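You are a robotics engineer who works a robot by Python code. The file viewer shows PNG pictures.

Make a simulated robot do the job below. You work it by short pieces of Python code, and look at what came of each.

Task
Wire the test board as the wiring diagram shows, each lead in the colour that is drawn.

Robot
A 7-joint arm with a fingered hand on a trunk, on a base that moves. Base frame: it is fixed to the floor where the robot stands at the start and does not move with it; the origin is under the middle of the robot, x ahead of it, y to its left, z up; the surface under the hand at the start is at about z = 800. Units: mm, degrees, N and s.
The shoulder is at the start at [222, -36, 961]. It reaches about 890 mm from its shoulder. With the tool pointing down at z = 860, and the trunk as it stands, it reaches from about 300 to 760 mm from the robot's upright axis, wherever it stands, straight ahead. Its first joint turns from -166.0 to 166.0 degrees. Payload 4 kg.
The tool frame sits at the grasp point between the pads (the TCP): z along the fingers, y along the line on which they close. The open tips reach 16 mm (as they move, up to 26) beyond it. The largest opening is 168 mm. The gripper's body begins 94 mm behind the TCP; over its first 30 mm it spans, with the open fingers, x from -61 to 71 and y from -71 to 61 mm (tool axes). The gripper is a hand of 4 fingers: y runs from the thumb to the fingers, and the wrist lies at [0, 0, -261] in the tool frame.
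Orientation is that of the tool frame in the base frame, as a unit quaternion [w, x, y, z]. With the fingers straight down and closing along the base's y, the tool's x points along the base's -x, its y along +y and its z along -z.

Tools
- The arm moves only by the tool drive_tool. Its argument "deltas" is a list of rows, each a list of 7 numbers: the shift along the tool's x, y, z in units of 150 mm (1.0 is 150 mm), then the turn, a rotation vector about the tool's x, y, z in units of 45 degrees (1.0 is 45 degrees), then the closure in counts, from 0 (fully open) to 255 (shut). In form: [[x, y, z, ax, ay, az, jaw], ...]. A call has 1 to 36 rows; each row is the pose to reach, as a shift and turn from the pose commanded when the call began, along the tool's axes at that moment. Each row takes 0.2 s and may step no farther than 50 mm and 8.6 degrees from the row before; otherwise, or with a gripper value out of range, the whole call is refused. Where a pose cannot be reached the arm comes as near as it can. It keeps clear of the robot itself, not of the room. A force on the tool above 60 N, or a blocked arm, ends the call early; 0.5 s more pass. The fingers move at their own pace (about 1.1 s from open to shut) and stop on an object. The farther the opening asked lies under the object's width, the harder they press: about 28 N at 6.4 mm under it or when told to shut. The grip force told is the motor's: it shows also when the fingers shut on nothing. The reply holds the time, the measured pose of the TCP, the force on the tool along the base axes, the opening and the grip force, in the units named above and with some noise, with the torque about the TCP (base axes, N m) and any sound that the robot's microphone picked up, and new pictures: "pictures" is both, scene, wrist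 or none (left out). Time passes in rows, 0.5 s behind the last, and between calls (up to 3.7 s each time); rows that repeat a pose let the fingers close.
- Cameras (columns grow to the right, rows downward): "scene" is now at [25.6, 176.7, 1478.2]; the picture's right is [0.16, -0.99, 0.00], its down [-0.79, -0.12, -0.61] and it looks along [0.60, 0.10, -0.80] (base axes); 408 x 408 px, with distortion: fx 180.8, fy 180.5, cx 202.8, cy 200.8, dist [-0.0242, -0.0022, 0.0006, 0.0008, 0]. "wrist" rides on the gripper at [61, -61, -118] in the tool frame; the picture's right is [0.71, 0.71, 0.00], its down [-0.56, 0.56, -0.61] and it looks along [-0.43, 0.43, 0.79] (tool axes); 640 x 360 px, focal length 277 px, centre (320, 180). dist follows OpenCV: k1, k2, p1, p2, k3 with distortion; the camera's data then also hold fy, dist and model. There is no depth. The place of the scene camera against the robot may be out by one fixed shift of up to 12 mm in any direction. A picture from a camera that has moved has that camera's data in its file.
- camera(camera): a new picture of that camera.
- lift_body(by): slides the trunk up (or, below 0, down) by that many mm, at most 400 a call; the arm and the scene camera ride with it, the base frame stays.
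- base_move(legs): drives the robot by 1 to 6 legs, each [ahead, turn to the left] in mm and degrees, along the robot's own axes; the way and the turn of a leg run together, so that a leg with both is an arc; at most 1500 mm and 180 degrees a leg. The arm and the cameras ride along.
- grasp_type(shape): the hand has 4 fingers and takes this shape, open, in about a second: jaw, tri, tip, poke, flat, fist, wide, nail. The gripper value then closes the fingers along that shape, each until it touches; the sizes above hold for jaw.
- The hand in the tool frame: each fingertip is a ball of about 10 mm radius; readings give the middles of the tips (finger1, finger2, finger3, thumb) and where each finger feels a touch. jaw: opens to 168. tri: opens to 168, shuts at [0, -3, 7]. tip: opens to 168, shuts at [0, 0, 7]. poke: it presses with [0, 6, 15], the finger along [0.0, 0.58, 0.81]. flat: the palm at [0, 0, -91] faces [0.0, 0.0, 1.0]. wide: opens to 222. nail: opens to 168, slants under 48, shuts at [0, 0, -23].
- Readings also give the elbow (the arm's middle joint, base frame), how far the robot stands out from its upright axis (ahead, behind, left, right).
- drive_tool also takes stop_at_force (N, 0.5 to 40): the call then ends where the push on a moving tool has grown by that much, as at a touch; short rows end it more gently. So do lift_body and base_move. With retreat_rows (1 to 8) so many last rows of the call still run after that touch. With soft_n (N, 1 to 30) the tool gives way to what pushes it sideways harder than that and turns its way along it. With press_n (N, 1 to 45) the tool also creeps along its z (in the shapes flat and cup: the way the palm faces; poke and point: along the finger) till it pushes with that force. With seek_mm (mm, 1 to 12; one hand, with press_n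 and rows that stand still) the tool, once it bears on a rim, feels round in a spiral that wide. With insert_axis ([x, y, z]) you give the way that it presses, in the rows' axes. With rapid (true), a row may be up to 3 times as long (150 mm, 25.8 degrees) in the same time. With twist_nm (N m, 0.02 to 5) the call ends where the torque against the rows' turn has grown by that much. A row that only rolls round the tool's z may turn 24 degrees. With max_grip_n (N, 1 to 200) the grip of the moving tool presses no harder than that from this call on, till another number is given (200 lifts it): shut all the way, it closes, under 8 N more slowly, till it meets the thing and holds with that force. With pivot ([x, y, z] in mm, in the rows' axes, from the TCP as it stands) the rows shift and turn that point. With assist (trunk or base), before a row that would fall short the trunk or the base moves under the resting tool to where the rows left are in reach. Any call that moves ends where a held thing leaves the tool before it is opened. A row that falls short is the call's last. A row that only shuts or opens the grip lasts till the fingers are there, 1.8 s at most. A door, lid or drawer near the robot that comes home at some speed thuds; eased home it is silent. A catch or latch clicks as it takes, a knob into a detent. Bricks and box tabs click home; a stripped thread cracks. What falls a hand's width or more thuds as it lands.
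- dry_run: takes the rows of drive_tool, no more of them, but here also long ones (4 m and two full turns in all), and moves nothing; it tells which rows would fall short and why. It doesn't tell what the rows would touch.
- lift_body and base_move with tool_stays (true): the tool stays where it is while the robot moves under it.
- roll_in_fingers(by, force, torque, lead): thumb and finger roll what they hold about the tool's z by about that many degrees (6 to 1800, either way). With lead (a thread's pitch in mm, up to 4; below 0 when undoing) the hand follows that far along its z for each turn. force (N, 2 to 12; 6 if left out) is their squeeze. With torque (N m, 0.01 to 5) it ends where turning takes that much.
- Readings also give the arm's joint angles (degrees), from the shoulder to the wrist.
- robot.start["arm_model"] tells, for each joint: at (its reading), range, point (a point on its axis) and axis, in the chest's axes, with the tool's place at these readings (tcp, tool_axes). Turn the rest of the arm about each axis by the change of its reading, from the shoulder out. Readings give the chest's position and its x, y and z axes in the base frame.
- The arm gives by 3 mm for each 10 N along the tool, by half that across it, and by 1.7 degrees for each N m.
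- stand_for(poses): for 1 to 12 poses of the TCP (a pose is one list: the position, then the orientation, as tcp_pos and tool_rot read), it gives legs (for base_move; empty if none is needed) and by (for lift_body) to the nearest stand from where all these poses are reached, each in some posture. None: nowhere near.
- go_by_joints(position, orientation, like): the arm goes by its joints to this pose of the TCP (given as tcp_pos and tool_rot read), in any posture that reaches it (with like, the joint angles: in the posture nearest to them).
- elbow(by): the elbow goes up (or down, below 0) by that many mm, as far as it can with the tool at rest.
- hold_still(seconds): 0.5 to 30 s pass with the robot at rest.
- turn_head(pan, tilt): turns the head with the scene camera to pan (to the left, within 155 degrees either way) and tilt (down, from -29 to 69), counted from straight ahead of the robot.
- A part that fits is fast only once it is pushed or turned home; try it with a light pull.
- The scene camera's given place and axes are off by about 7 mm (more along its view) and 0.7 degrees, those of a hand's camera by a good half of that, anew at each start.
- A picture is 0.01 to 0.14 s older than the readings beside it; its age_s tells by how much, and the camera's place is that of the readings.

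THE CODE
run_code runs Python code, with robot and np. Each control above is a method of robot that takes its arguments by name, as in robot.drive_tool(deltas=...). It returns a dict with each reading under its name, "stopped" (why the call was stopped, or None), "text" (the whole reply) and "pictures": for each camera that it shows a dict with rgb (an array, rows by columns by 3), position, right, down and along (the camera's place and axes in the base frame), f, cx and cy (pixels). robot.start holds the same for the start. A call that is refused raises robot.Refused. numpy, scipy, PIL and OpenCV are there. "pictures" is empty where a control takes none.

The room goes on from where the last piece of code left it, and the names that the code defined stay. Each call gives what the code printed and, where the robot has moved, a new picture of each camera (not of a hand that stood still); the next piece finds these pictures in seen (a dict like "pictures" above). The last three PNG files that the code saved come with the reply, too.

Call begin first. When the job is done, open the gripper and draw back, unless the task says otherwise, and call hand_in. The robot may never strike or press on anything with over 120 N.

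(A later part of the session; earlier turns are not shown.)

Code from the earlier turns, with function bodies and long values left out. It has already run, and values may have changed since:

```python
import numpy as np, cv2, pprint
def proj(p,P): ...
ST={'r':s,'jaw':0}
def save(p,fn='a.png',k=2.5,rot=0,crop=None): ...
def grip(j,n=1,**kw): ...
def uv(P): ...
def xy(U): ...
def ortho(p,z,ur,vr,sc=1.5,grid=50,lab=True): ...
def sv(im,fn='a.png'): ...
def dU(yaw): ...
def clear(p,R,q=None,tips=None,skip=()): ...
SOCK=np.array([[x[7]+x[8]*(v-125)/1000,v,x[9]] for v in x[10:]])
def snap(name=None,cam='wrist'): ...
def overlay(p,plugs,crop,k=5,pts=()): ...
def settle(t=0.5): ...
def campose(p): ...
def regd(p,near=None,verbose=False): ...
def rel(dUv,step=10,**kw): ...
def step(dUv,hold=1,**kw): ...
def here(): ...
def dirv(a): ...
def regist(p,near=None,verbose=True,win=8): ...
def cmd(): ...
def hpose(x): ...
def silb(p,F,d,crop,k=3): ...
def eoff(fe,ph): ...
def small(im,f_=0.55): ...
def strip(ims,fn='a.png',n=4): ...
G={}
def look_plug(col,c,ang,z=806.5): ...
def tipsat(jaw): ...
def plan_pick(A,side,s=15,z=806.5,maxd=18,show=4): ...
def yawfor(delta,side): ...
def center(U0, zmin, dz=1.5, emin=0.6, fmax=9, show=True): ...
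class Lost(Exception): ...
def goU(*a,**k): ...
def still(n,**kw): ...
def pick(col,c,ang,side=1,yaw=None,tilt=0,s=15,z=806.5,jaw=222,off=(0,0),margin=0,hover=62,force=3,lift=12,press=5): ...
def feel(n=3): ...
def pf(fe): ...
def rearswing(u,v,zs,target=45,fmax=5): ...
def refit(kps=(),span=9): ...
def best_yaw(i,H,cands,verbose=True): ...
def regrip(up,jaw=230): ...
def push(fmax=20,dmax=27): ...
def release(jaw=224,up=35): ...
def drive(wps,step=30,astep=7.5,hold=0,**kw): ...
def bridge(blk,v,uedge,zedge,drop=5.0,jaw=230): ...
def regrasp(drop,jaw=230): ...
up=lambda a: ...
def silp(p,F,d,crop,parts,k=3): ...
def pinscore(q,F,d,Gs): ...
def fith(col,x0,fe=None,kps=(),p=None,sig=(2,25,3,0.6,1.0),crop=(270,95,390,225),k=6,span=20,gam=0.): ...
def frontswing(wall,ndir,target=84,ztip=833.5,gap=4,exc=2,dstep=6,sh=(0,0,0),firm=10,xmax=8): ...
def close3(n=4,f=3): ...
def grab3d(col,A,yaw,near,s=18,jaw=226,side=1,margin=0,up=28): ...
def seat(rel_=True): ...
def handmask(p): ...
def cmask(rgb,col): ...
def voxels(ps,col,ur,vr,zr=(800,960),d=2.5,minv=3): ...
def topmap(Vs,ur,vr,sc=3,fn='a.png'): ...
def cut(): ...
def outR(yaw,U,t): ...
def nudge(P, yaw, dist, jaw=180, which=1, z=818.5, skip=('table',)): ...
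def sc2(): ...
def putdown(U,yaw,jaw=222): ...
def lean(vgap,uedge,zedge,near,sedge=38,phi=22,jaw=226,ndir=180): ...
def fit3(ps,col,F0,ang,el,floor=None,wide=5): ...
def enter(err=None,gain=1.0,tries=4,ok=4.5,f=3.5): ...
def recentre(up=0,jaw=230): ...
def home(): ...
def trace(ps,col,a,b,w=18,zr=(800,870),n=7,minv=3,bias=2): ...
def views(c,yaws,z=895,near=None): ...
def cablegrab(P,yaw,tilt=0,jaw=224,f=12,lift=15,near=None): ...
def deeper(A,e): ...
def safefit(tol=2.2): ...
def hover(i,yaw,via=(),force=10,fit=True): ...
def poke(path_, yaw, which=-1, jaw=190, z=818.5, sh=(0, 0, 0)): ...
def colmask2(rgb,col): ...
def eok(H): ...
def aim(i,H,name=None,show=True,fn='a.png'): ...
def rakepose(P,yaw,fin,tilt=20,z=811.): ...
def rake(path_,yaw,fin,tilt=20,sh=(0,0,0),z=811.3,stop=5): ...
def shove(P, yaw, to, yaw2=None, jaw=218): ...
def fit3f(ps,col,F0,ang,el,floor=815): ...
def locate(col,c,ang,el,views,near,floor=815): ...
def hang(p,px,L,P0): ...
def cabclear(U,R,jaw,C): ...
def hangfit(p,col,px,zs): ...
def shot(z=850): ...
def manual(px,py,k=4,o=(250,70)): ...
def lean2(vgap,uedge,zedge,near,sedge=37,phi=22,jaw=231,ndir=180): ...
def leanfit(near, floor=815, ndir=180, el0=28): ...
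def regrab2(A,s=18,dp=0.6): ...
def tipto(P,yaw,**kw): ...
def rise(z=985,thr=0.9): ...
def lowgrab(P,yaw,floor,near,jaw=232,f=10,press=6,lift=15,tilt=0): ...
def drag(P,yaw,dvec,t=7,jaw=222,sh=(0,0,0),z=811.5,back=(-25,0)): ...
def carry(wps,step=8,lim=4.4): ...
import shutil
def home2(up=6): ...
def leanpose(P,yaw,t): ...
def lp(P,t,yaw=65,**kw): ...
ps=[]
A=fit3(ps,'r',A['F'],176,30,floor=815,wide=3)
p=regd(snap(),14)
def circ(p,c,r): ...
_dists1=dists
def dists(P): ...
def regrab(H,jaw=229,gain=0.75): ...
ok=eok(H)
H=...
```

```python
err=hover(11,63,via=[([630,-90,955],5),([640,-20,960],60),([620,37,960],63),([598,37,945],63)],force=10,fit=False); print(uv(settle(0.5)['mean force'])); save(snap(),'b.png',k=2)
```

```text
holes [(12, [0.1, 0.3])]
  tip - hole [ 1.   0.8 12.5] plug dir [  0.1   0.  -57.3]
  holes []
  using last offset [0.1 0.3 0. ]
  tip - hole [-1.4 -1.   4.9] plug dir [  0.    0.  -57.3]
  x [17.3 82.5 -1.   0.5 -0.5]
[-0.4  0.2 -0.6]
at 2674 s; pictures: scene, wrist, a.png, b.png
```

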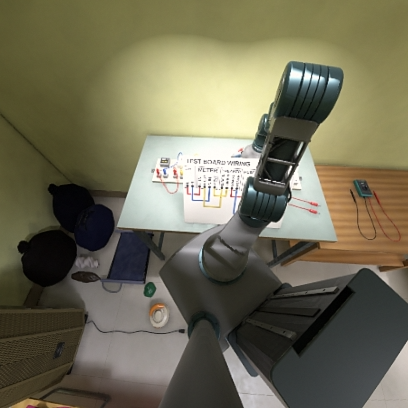

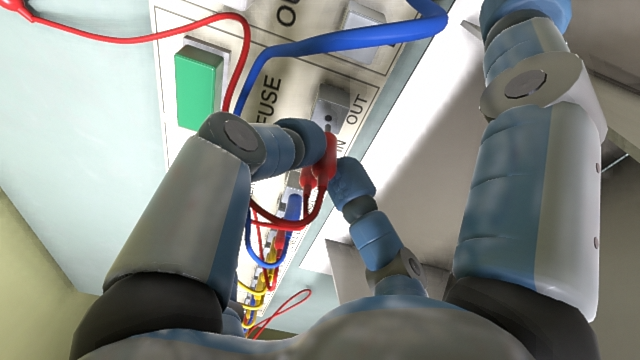

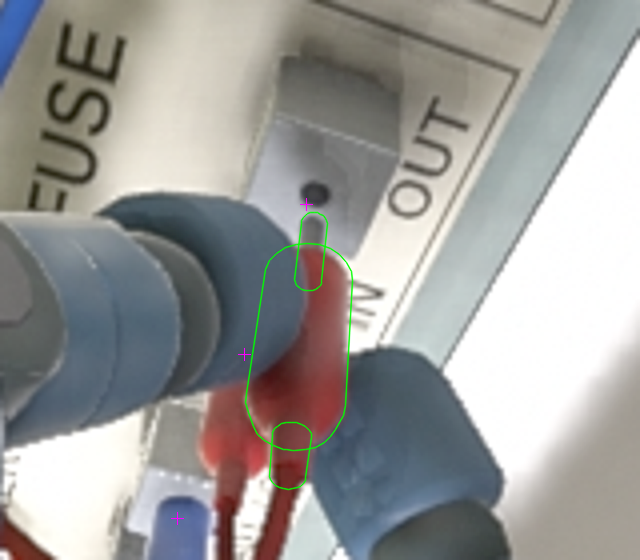

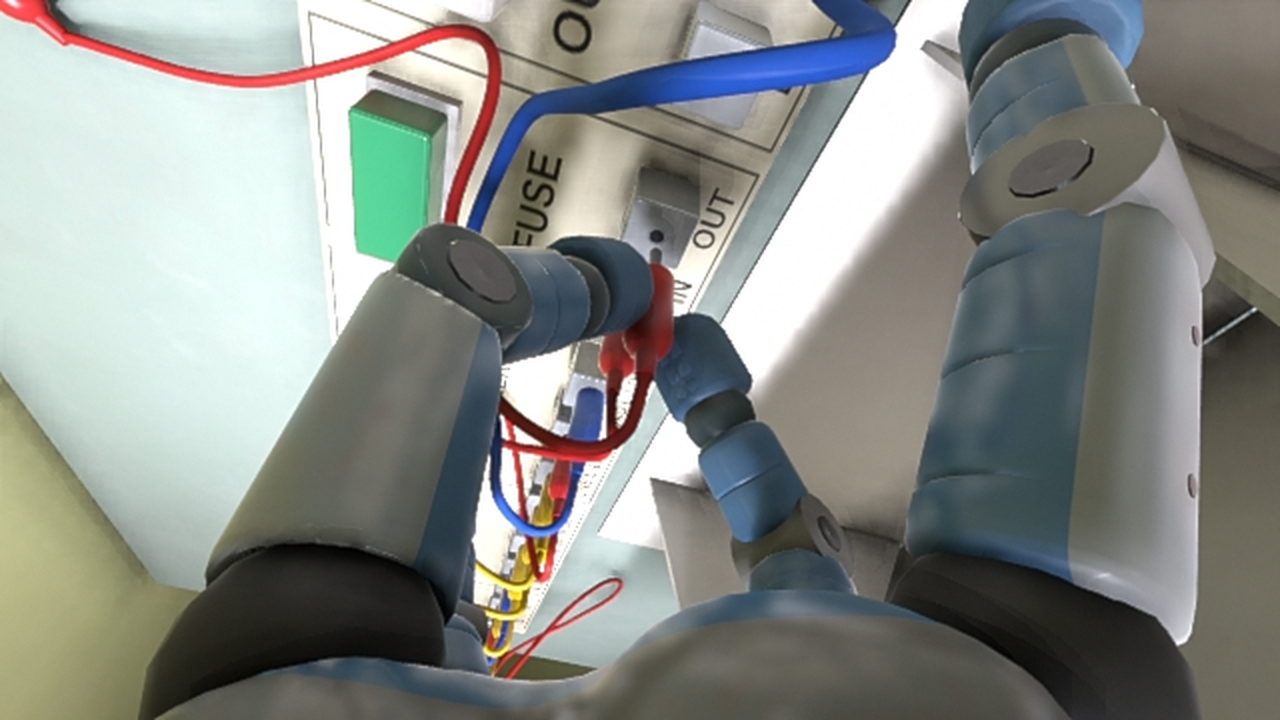

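```python
err=manual(315,193); d=enter(err=err,tries=1)
if d>=4.5:
    ok=home(); print(ok)
    if ok: print(rise(985)); save(snap(),'a.png',k=2)
```

```text
off [1.1 3.  0. ] err [-0.8  1.4  5. ]
STOPPED stopped in row 17: the force on the tool changed by as much as was ask
  depth 7.3 F [-0.1  0.1 -0.3] off [ 0.4 -0.1] y 0.3 chord 12.2 dist 25.4 zc 6.9
  holes [(12, [0.9, 1.0])]
  tip - hole [-0.5 -0.  -6.6] plug dir [  0.    0.  -57.3]
  push (cmd depth, depth, Fz, Fside) [(9.4, 6.9, 3.2, 1.0), (11.4, 9.6, 2.2, 1.0), (13.4, 12.6, 3.7, 0.4), (15.4, 13.6, 6.6, 0.1), (17.4, 12.8, 9.0, 0.6), (19.4, 16.3, 8.7, 0.7), (21.4, 16.2, 8.1, 2.2), (23.4, 16.4, 10.8, 1.1), (25.4, 19.4, 14.9, 2.1), (27.4, 19.8, 20.9, 1.2)]
  touch [None, [0.4, 6.1, 7.1], None, [-0.2, -6.6, 5.8]]
t 2692.8 U [595.1  33.8 897.2] yaw 62.9 zaxis [  2.6   7.2 -56.8] F [ 0.9 -0.5  0. ] gap 36.4 gf 0.1 J [77.4, -27.2, 8.2, 134.2, -9.4, 36.0, -158.3] trunk 1.0 [(15.7, 'plugs', 'f1'), (35.8, 'card', 'palm')]
True
True
at 2700 s; pictures: scene, wrist, b.png, a.png
```

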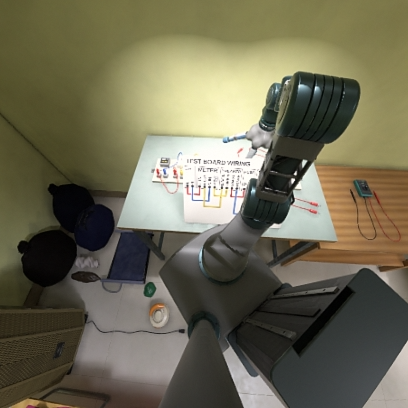

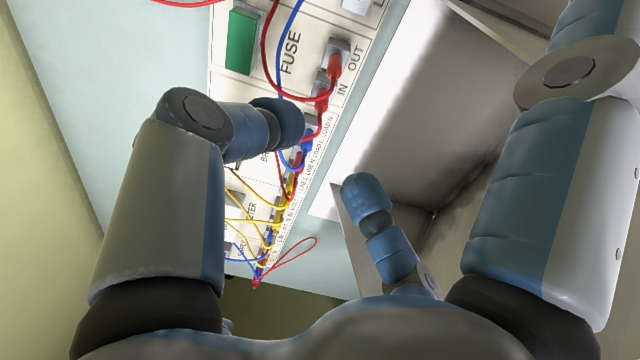

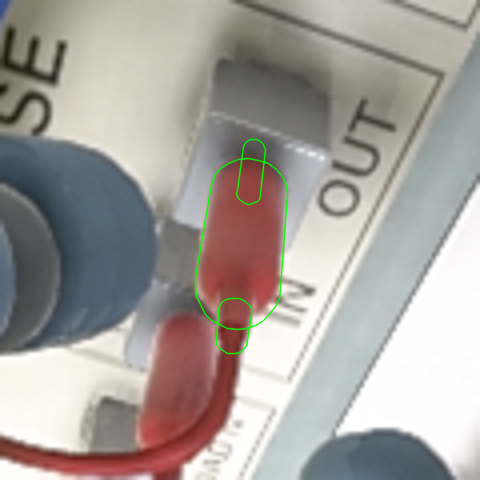

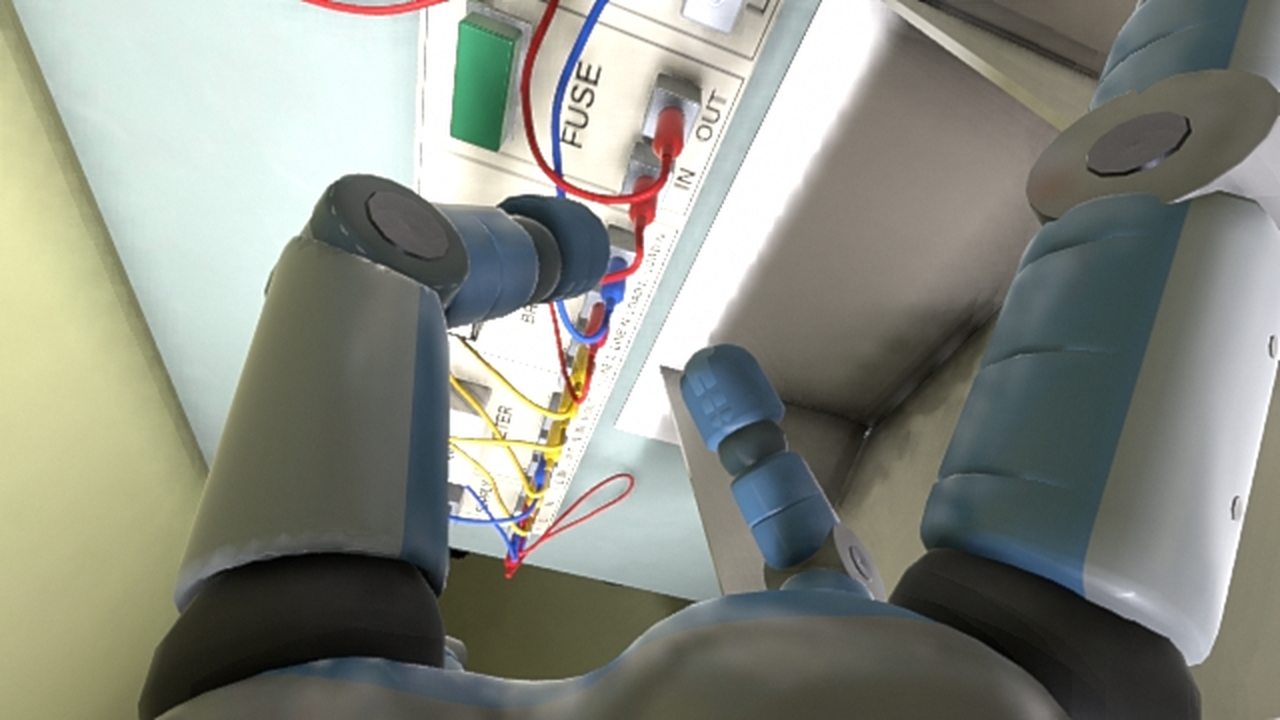

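```python
grip(165,max_grip_n=200); goU([680,30,1000],55,step=25,margin=4); goU([740,0,980],-45,step=25,hold=1,margin=4); p1=regd(snap(),12)
goU([770,10,930],-110,step=25,hold=1,margin=4); p2=snap()
sv(np.vstack([p1['rgb'],p2['rgb']]),'b.png'); sv(ortho(p2,805,(660,900),(-140,130),sc=4),'a.png')
```

```text
at 2708 s; pictures: scene, wrist, b.png, a.png
```

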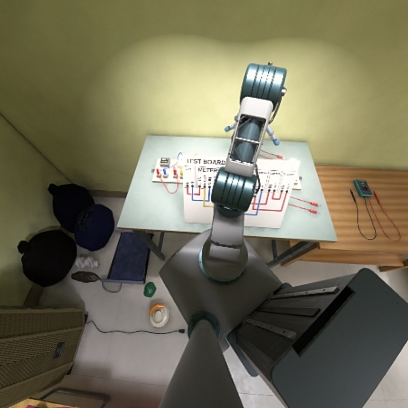

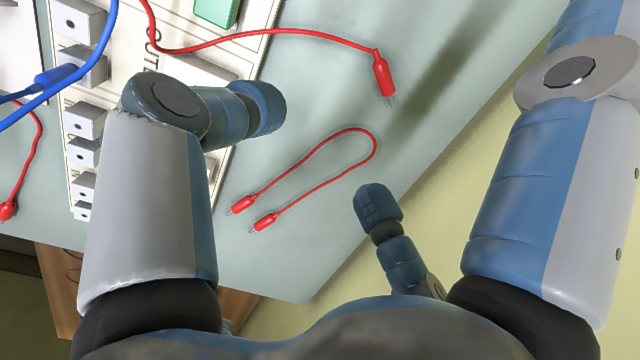

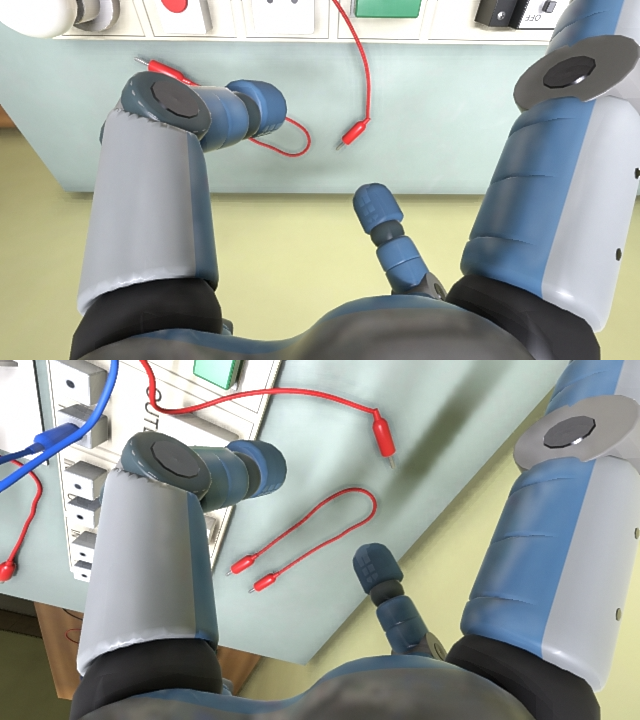

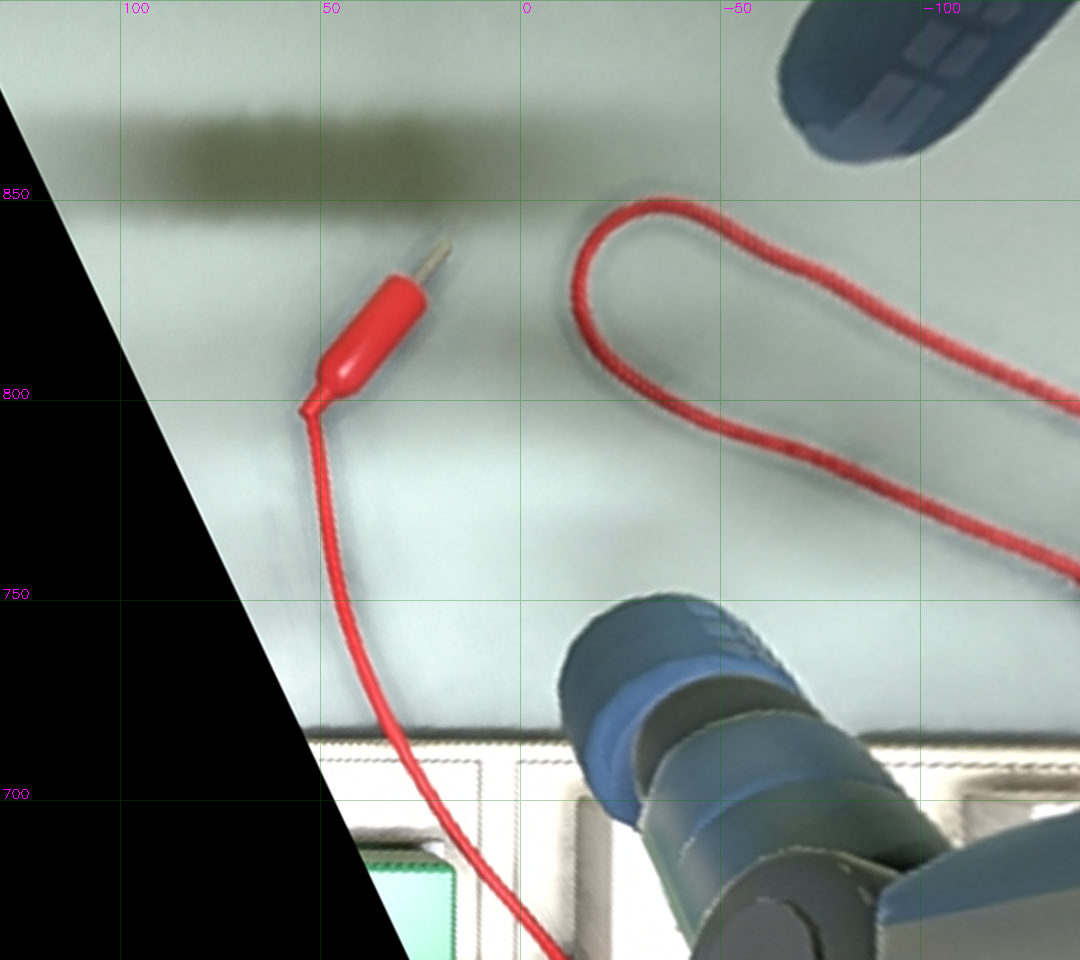

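```python
goU([790,35,900],-55,step=20,hold=1,margin=3); A=look_plug('r',(816,37),-41); pl=plan_pick(A,-1,s=17,maxd=9)
```

```text
plug F [827.1  28.6 806.5] ang -39.1 fill 0.94 cmd-cam [ 0.3  0.4 -0.4]
   (np.float64(5.1), {'yaw': -45.12378036146238, 'tilt': 3, 'jaw': 220, 'off': [0.0, 0.0]}, -6.0, (6.0, 'wall', 'f2'))
   (np.float64(5.0), {'yaw': -48.12378036146238, 'tilt': 0, 'jaw': 220, 'off': [0.0, 0.0]}, -9.0, (6.2, 'board', 'f0'))
   (np.float64(4.6), {'yaw': -48.12378036146238, 'tilt': 3, 'jaw': 220, 'off': [0.0, 0.0]}, -9.0, (10.5, 'board', 'f0'))
   (np.float64(4.5), {'yaw': -45.12378036146238, 'tilt': 3, 'jaw': 226, 'off': [0.0, 0.0]}, -6.0, (6.0, 'wall', 'f2'))
at 2710 s; pictures: scene, wrist
```

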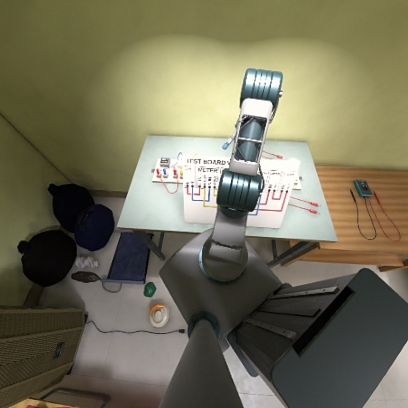

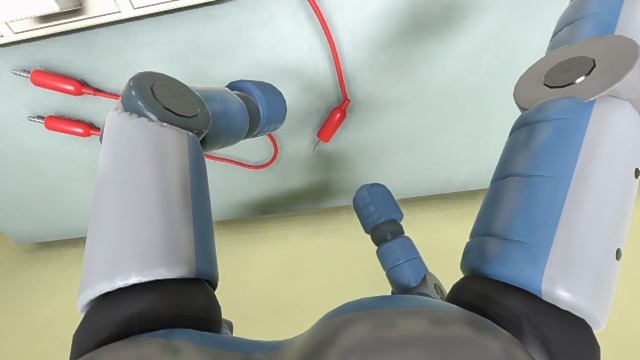

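```python
H=pick('r',(813,39),-39,side=-1,yaw=-46.5,tilt=2,s=17,jaw=222,press=6.5); print(G['fe']['off']); shutil.copy('a.png','b.png')
if G['fe']['off'][1]<3.4:
    carry([([803,25,865],-55),([790,-35,900],-90),([745,-95,915],-135),([690,-112,915],-170),([650,-112,895],-180)]); H=refit()
```

```text
plug F [824.6  27.3 806.5] ang -39.7 fill 0.93 cmd-cam [2.7 1.1 0. ]
  clear [(10.5, 'board', 'f0'), (10.7, 'wall', 'f2'), (20.9, 'breaker', 'f0')]
STOPPED stopped in row 8: the force on the tool changed by as much as was aske
  down at [813.7  39.  818. ] [None, None, None, [-5.7, -21.0, 17.6]]
  press [ 0.  -0.4  2.5] [None, [-6.5, 20.2, 17.0], None, [-5.7, -20.8, 17.4]]
  press [-0.   0.5  4.5] [None, [-5.6, 20.0, 17.2], None, [-6.1, -21.4, 16.2]]
  press [-0.9 -0.1  7.8] [None, [-5.2, 20.8, 17.7], None, [-5.7, -20.0, 17.1]]
  gap 8.9 gf 2.7 tips [0.1, 14.3, 6.3] [0.0, -12.9, 6.0] idle [115.4, 0.4, -5.8] touch [None, [-3.2, 9.9, 13.2], None, [-2.8, -10.1, 13.8]] meanF [-1.0, -0.49, 7.91]
  gap 8.8 gf 2.9 tips [0.1, 14.3, 6.3] [-0.4, -13.1, 7.3] idle [111.5, -0.4, -3.1] touch [None, [-0.6, 6.6, 7.9], None, [-0.2, -4.9, 9.3]] meanF [0.33, -0.18, -0.07]
  held [ 15.8 188.8   0.6   0.8  -3.1] off [-0.3  1.9] chord 11.875
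[-0.3  1.9]
[803, 25, 865] -55 [ 0.4 -0.5 -0.1] off [-0.2  2.3] y 0.9 chord 12.2 dist 27.4 zc 6.8
[790, -35, 900] -90 [0.1 0.7 1.3] off [-0.5  1.8] y 0.8 chord 11.9 dist 27.4 zc 6.8
[745, -95, 915] -135 [-0.1 -0.1 -1. ] off [-0.2  2. ] y 1.3 chord 11.4 dist 27.4 zc 6.8
[690, -112, 915] -170 [ 0.2 -1.3  0.1] off [-0.7  2.3] y 1.0 chord 12.0 dist 27.4 zc 6.8
[650, -112, 895] -180 [ 0.1 -0.3  0.2] off [-0.6  2.5] y 1.2 chord 12.5 dist 27.4 zc 6.8
  refit [ 16.1 188.2   0.8   1.2  -4.1] tip [-32.4   1.6   6.3] off [-0.5  2.7] y 0.9 chord 12.3 dist 27.4 zc 6.8
at 2736 s; pictures: scene, wrist, b.png, a.png
```

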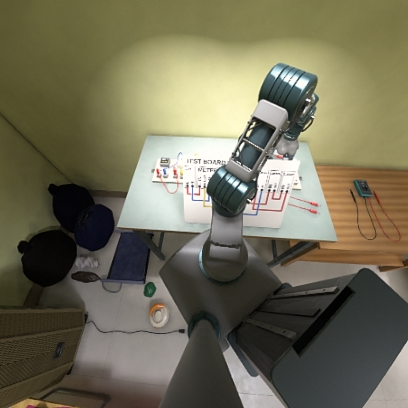

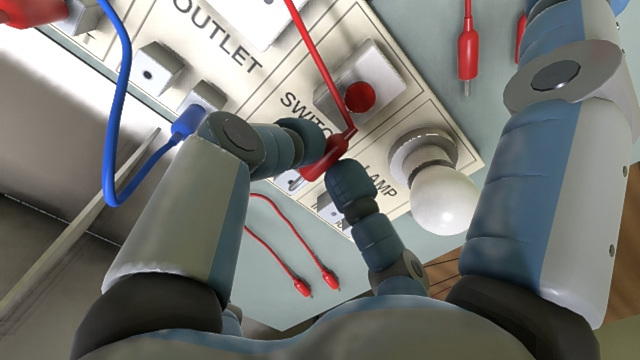

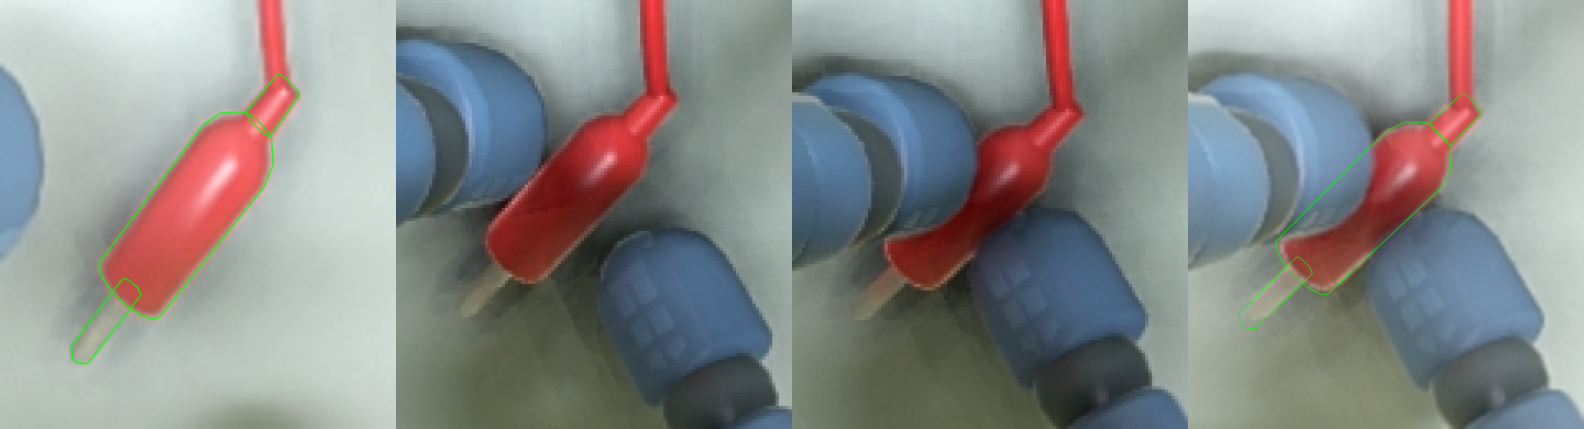

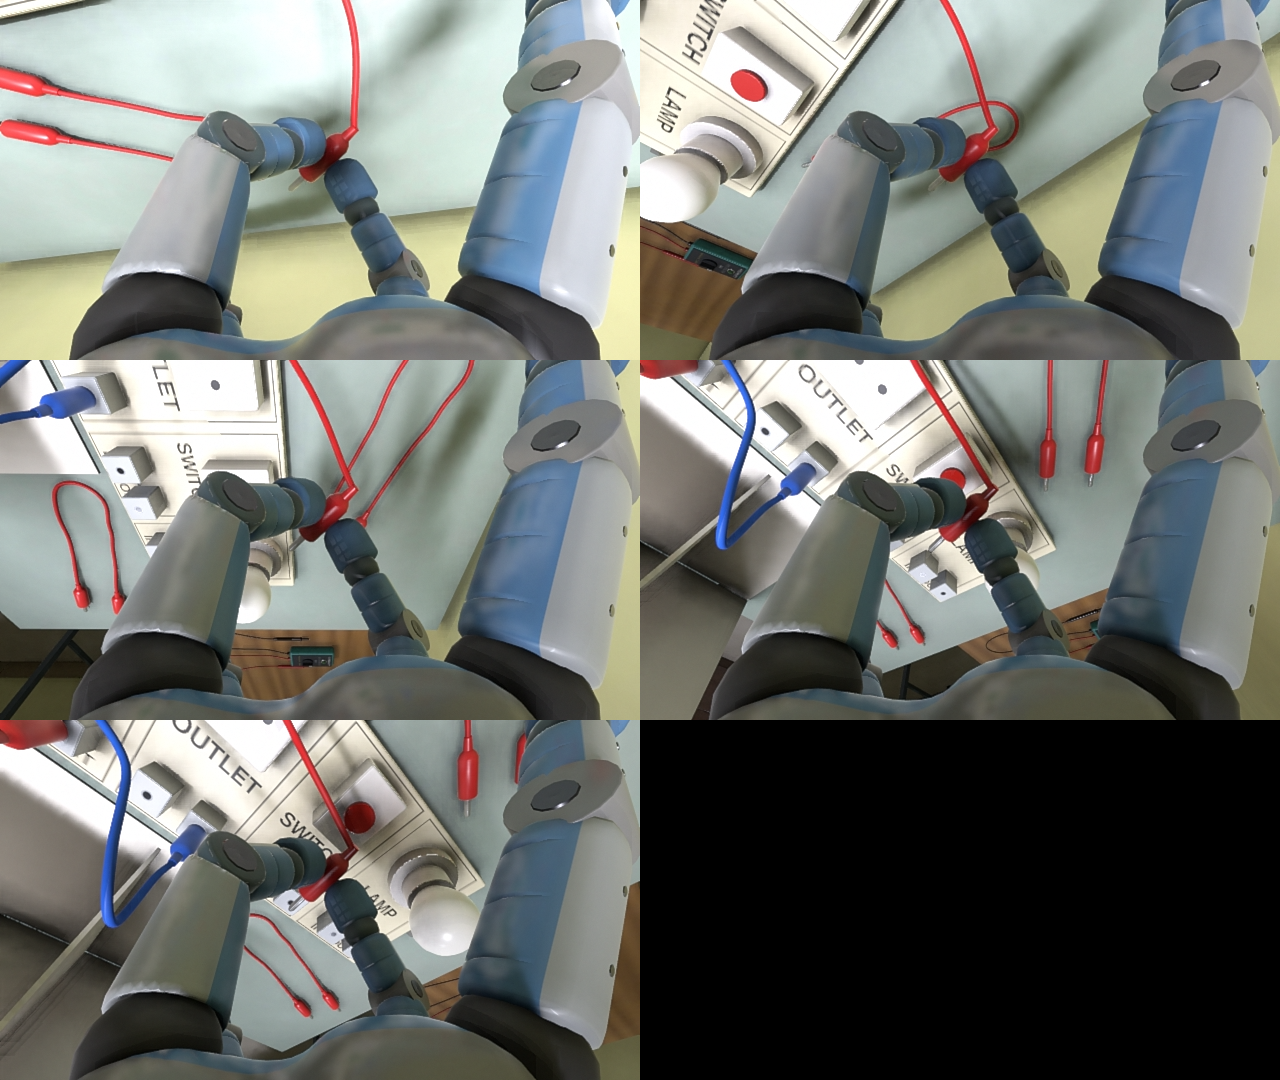

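```python
lean2(-112.5,652,842,14,sedge=35); A=leanfit(14,el0=34); ST['blend']=False; grip(220,n=3); A2=leanfit(14,el0=34); ST['blend']=True; strip(G['ims']+[A['im'],A2['im']])
```

```text
lean shift [-0.1 -1.4 -0. ] z 847.6 [-0.1, -0.3, 0.1, 0.1, 0.3] off [3.1 4.2] y 0.2 chord 9.7 dist 22.1 zc 5.4
  gap 15.9 gf 0.0 tips [-0.8, 17.2, 6.4] [0.3, -17.3, 5.8] idle [123.2, 0.0, -12.1] touch None meanF [-0.44, -0.08, 0.04]
  F [ 624.4 -114.7  826.1] ang 197.0 el 32.4 tip [ 611.5 -118.7  817.5] relief [ 656.7 -104.9  847.6] cmd-true [-1.4 -2.  -1.5]
  F [ 621.8 -112.1  827.8] ang 188.4 el 27.6 tip [ 607.8 -114.2  820.3] relief [ 656.9 -107.   846.3] cmd-true [-1.4 -2.  -1.5]
at 2745 s; pictures: scene, wrist, a.png
```

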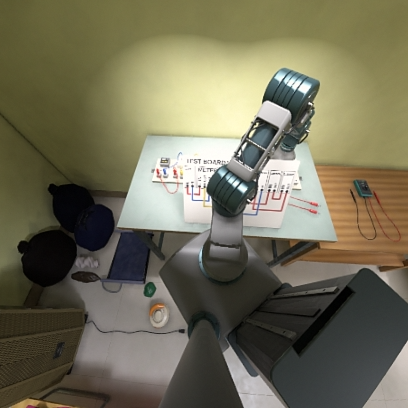

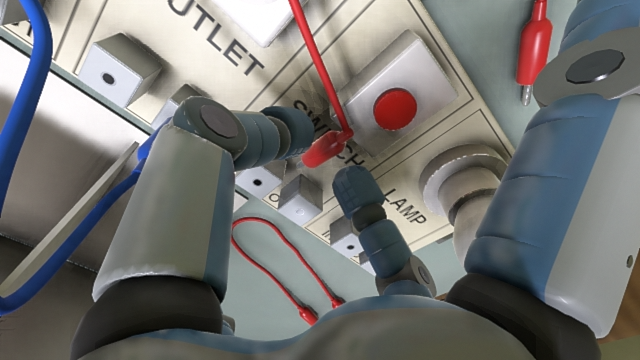

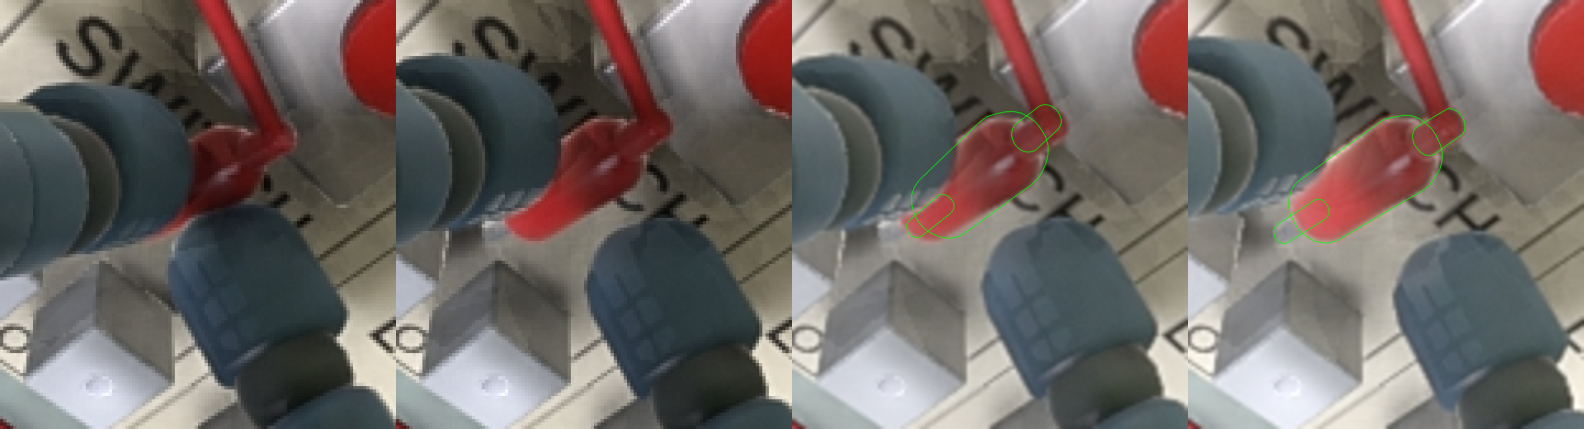

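```python
rel([0,0,35],step=8); print(rise(975)); grip(200); goU([690,-110,990],-180,margin=4); goU([690,-110,990],-25,step=30,margin=4)
ps=[]
for U,y in [([640,-112,920],-25),([638,-112,912],5),([632,-112,930],45)]: goU(U,y,margin=3,hold=1,step=20); ps.append(regd(snap(),14))
A=fit3f(ps,'r',A2['F'],185,30); sv(np.vstack([p['rgb'] for p in ps]),'a.png')
```

```text
True
  F [ 620.7 -112.7  828. ] ang 186.9 el 32.4 tip [ 607.3 -114.3  819.4] relief [ 654.3 -108.7  849.4]
  lowered by 2.4 [ 621.2 -112.   825.5]
at 2765 s; pictures: scene, wrist, b.png, a.png
```

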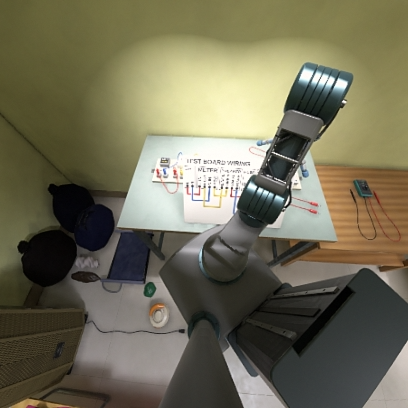

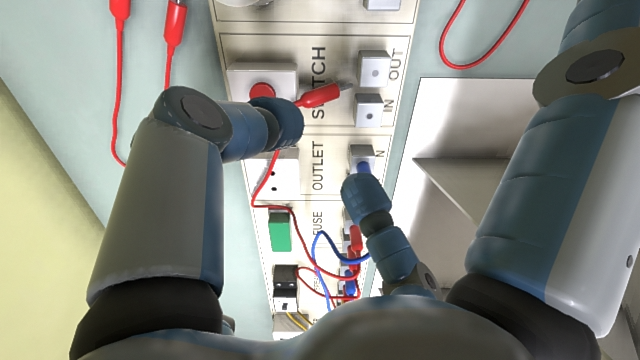

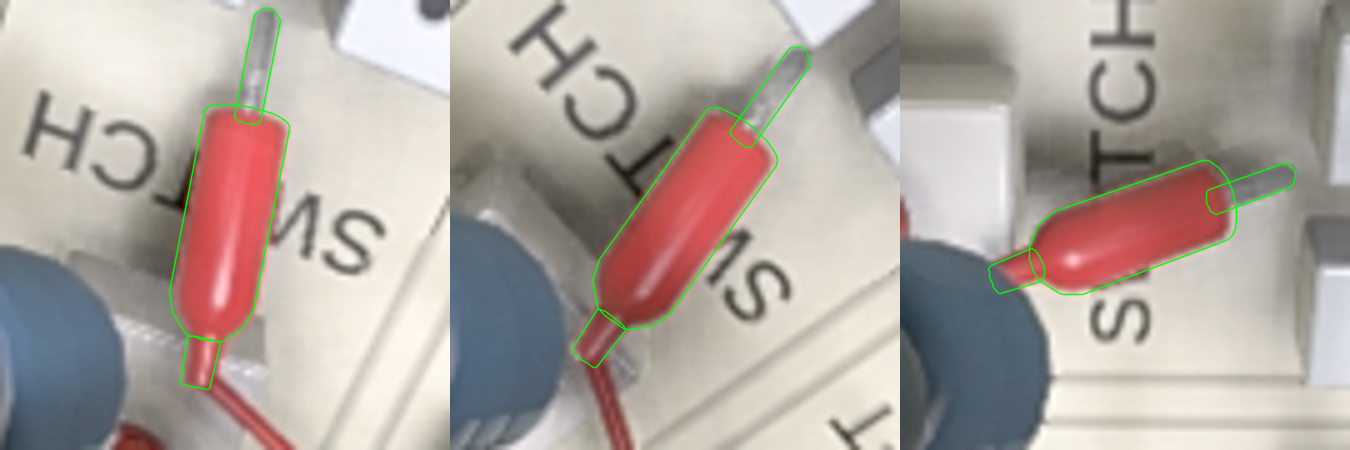

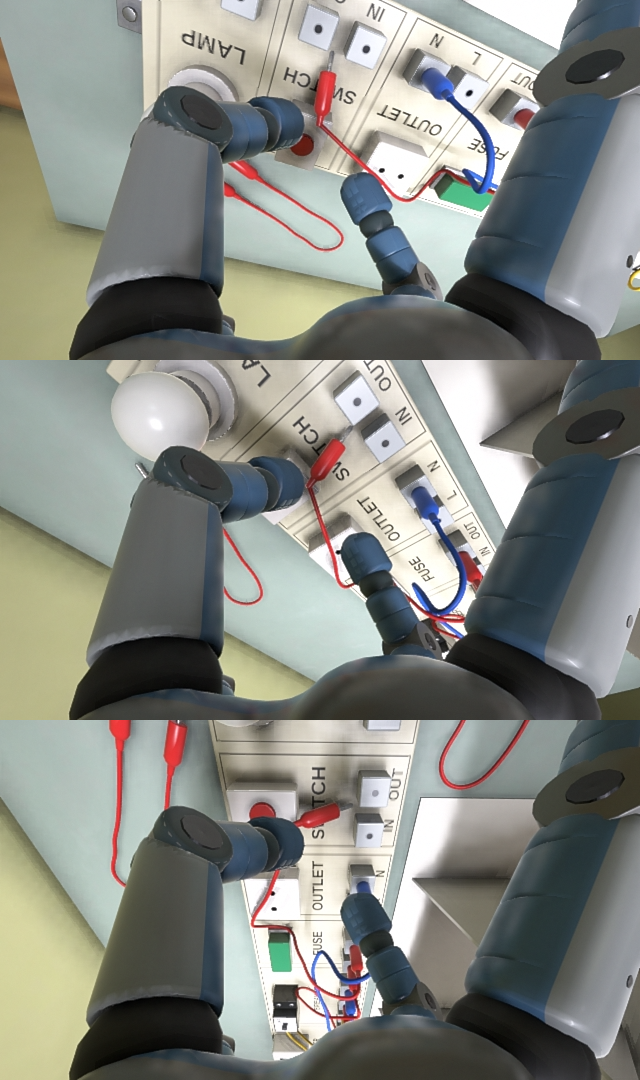

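```python
H=grab3d('r',deeper(A,0.3),3,14,s=18); ok=eok(H)
if not ok: H=regrab(H); ok=eok(H)
print(ok); shutil.copy('a.png','b.png')
if ok:
    rel([1,0,5]); rel([0,0,20],step=6,hold=1); goU(here()[0],0,margin=0); H=refit(span=4)
    H=frontswing((SOCK[14,0]+11.2,SOCK[14,1]-2),180,target=85,ztip=831.5,gap=3)
    o=best_yaw(14,G['H'],[10,20,30,40,50,60])
```

```text
clear [(4.6, 'switch', 'f3'), (8.0, 'lamp', 'f3'), (9.8, 'board', 'f1')]
  shift [-0.5 -1.4 -0. ]
  grabbed off [0.1 0.3] y 1.1 chord 11.8 dist 28.2 zc 6.8 [17.5 35.7 -0.3  1.1 -0.7]
True
  refit [18.3 32.9 -0.6  1.2  0.5] tip [28.5  0.8 26. ] off [0.2 1. ] y 1.1 chord 12.5 dist 26.9 zc 7.9
  swing a39+0:43 s18 e0 F1.0 | a45+0:46 s18 e0 F1.3 | a51+0:54 s17 e-1 F0.7 | a57+0:56 s17 e0 F1.2 | a63+0:60 s17 e0 F1.0 | a69+0:65 s17 e1 F0.4 | a75+0:69 s16 e1 F0.9 | a81+0:77 s16 e1 F0.6 | a85+0:79 s15 e1 F1.0 | a85+0:80 s15 e1 F0.6 | a85+1:82 s15 e1 F0.6 | a85+3:88 s15 e1 F0.9
  refit [14.5 82.5 -2.7  1.   0.7] tip [ 3.3 -0.4 37.2] off [-0.2 -0.1] y 1.1 chord 11.9 dist 25.3 zc 7.0
   (10, (3.1, 'plugs', 'f1'), -132, np.float64(0.0))
   (20, (9.2, 'plugs', 'f1'), -140, np.float64(0.0))
   (30, (14.4, 'card', 'wrist'), -148, np.float64(0.0))
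   (40, (16.2, 'outlet', 'f2'), -155, np.float64(0.4))
   (50, (16.2, 'outlet', 'f2'), -163, np.float64(0.2))
   (60, (18.1, 'outlet', 'f2'), -170, np.float64(0.0))
at 2800 s; pictures: scene, wrist, b.png, a.png
```

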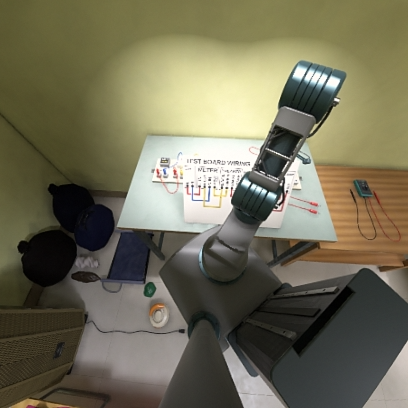

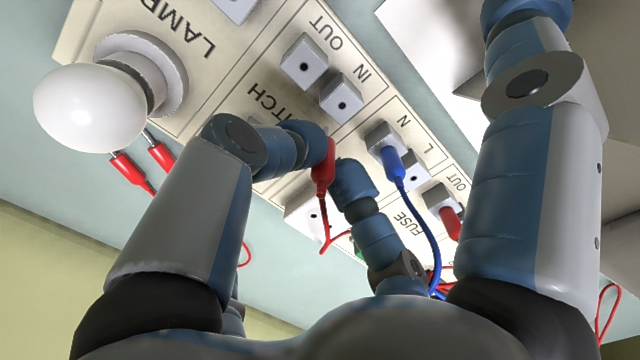

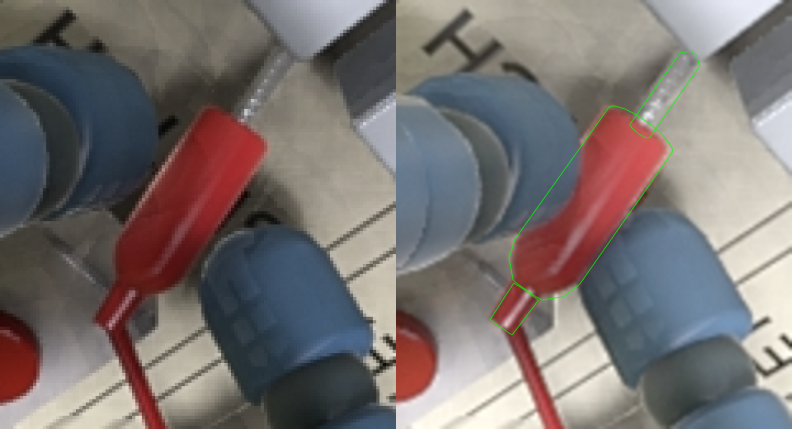

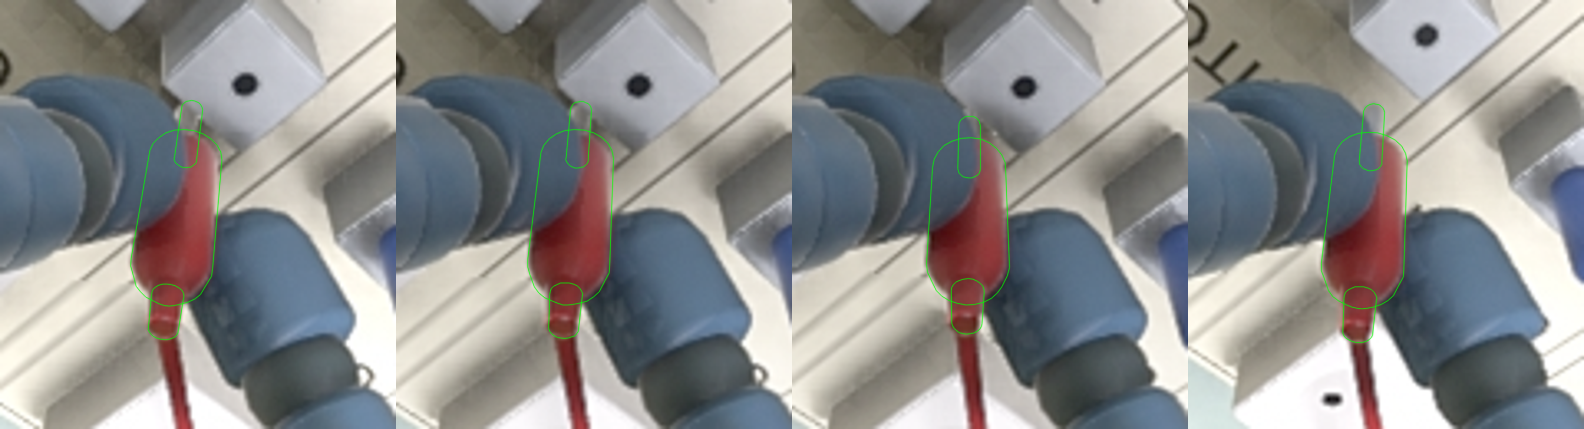

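```python
err=hover(14,28,via=[([612,-97,903],28)],force=10,fit=True); shutil.copy('a.png','c.png'); d=enter(tries=3); save(snap(),'b.png',k=2)
```

```text
holes [(14, [2.3, 2.5]), (15, [2.2, 2.2])]
  using last offset [0. 0. 0.]
  tip - hole [-1.6  0.3 10.8] plug dir [ -0.3  -0.1 -57.3]
  holes [(14, [2.0, 3.0]), (15, [1.9, 3.0])]
  using last offset [0. 0. 0.]
  tip - hole [ 0.1 -0.7  6.1] plug dir [ -0.1  -0.2 -57.3]
  x [14.5 82.5 -2.6  0.9  0.6]
STOPPED stopped in row 12: the force on the tool changed by as much as was ask
  depth 0.4 F [-0.  -0.1 -0.2] off [0.  0.3] y 1.3 chord 13.8 dist 25.3 zc 7.0
  refit [14.8 80.5 -2.9  1.1  0.6] tip [ 4.5 -0.5 37.3] off [-0.   0.5] y 1.2 chord 13.8 dist 25.3 zc 7.0
  holes [(14, [1.3, 3.2]), (15, [0.6, 2.6])]
  using last offset [0. 0. 0.]
  tip - hole [-0.1 -1.7 -0.6] plug dir [ -1.8  -1.3 -57.3]
STOPPED stopped in row 8: the force on the tool changed by as much as was aske
  depth 0.3 F [-0.1 -0.5  0.9] off [-0.2  0.5] y 1.7 chord 13.4 dist 25.3 zc 7.0
  refit [14.7 82.6 -2.7  1.3  0.8] tip [ 3.1 -0.1 37.4] off [0.  0.2] y 1.5 chord 12.7 dist 25.3 zc 7.0
  holes [(14, [2.1, 1.1]), (15, [2.1, 1.1])]
  tip - hole [ 2.4  4.8 -0.3] plug dir [ -0.   -0.1 -57.3]
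STOPPED stopped in row 13: the force on the tool changed by as much as was ask
  depth 5.2 F [-0.2  0.6  0.7] off [ 0.2 -0.2] y 1.2 chord 11.5 dist 25.3 zc 7.0
  holes [(15, [0.0, 1.2])]
  tip - hole [-0.2 -0.7 -4.5] plug dir [  0.   -0.  -57.3]
at 2820 s; pictures: scene, wrist, c.png, a.png, b.png
```

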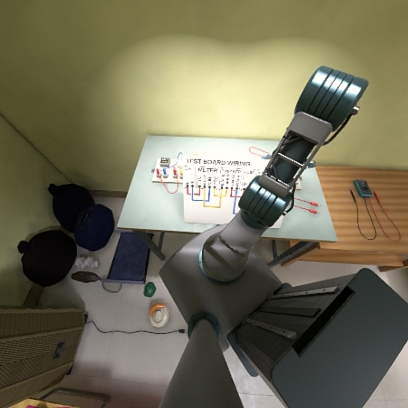

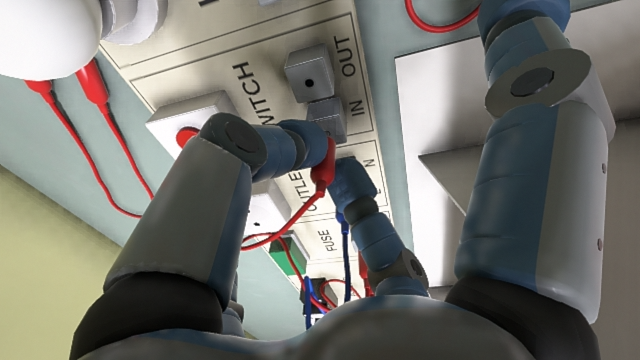

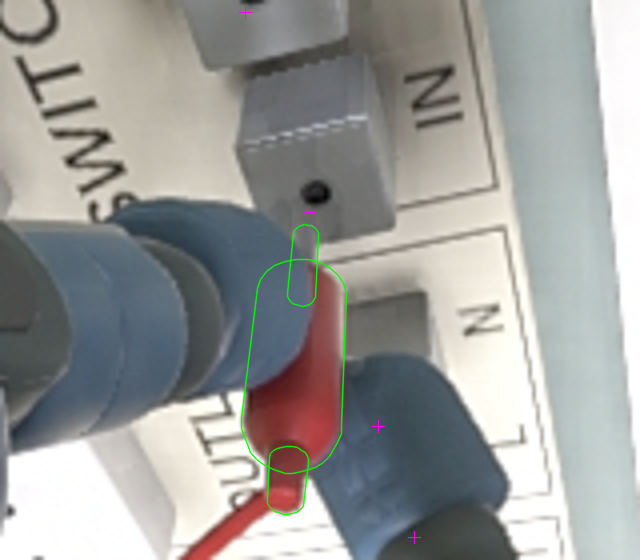

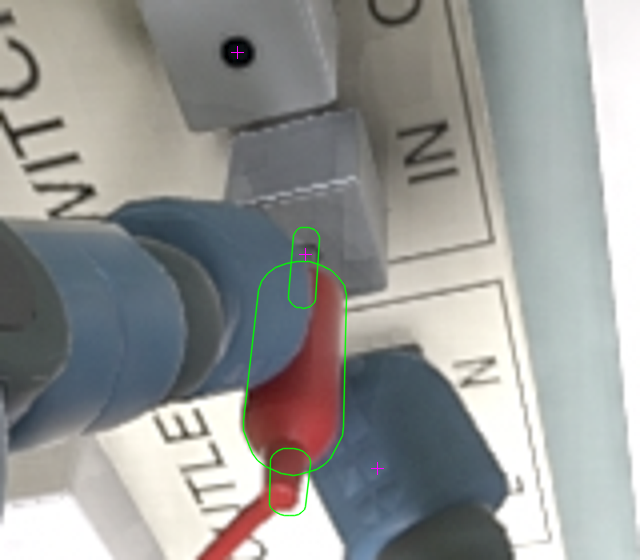

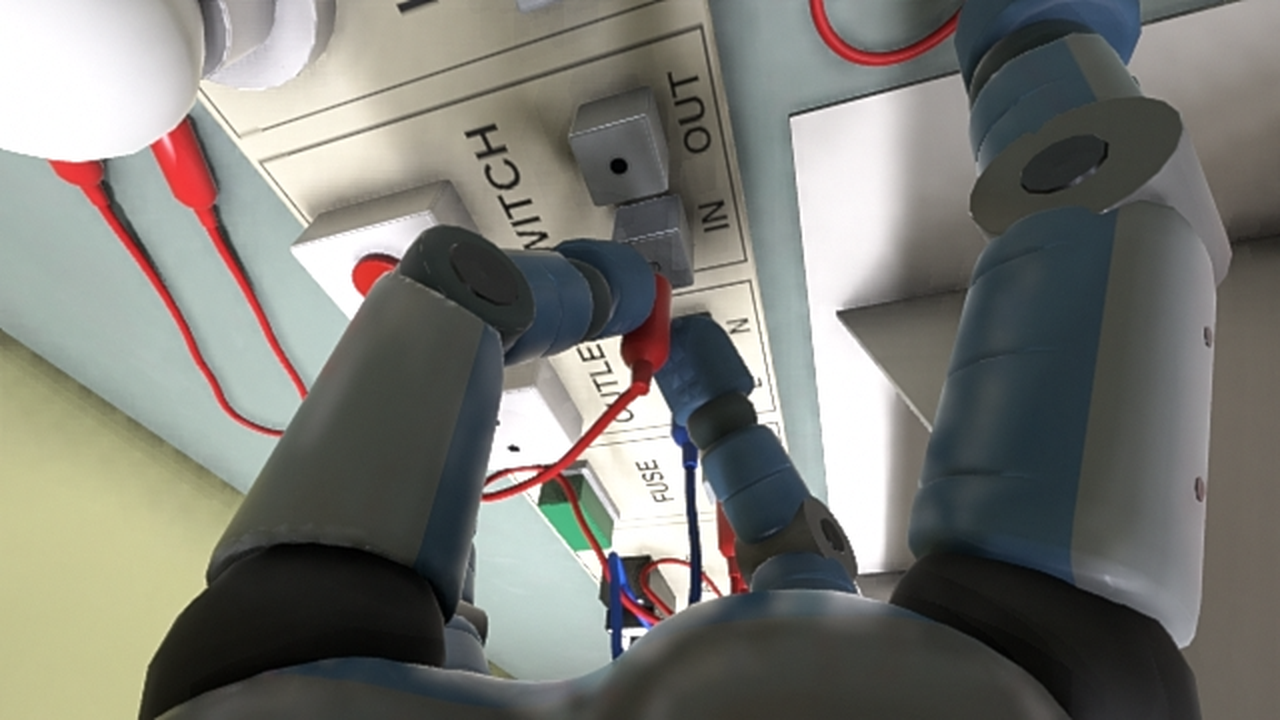

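```python
def aim(i,H,name=None,show=True,fn='a.png'):
    p=snap(name); off=regist(p,i)
    if off is None or np.linalg.norm(off)>5: off=G.get('off') if G.get('offi')==i else np.zeros(3); print('  using last offset',off)
    G['off'],G['offi']=off,i
    t,R=campose(p); tip=uv(t+R@H['tip'])+off; err=tip-SOCK[i]; print('  tip - hole',err,'plug dir',uv(R@H['d'])*57.3)
    if show:
        q=dict(p); q['position']=p['position']+xy(off); t2=t+xy(off)
        sv(overlay(q,[(t2+R@H['F'],R@H['d'])],(250,70,410,210),k=4,pts=[xy(SOCK[j]) for j in range(18) if abs(j-i)<3]),fn)
    return err
def home3(up=5):
    grip(255,n=6,max_grip_n=12); log=push(fmax=6,dmax=9.5)
    if not(log[-1][1]>7.5 and log[-1][2]<6.5): print('not sliding'); return False
    if G['H']['x'][0]<15.5:
        F=uv(ST['r']['mean force']); step([0,0,0.33*max(0,F[2])],hold=1); regrip(up)
    ok=home(); print('home',ok)
    if ok: print('rise',rise(985))
    save(snap(),'a.png',k=2); return ok
home3()
```

```text
push (cmd depth, depth, Fz, Fside) [(7.3, 5.4, 3.6, 0.1), (9.3, 7.3, 2.7, 1.1), (11.3, 9.0, 2.7, 0.7)]
  touch [None, [-0.4, 7.2, 7.8], None, [-0.7, -5.5, 5.2]]
  regrip off [ 0.2 -0.7] y -0.2 chord 11.8 dist 26.6 zc 5.8
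  push (cmd depth, depth, Fz, Fside) [(12.3, 10.6, 4.0, 1.4), (14.3, 12.8, 6.0, 1.7), (16.3, 12.8, 9.6, 2.8), (18.3, 15.6, 11.3, 2.4), (20.3, 16.2, 9.8, 1.8), (22.3, 18.7, 9.3, 2.8), (24.3, 19.2, 14.6, 3.5), (26.3, 19.8, 20.5, 3.5)]
  touch [None, [0.1, 6.0, 6.0], None, [0.1, -5.9, 5.0]]
t 2841.2 U [ 590.9 -101.   898.8] yaw 28.0 zaxis [  5.3   5.9 -56.8] F [1.3 0.5 1. ] gap 36.0 gf 0.1 J [77.3, -2.2, 13.7, 125.8, -10.1, 39.2, -147.6] trunk 1.0 [(15.8, 'plugs', 'f1'), (25.0, 'card', 'palm')]
home True
rise True
at 2849 s; pictures: scene, wrist, b.png, a.png
```

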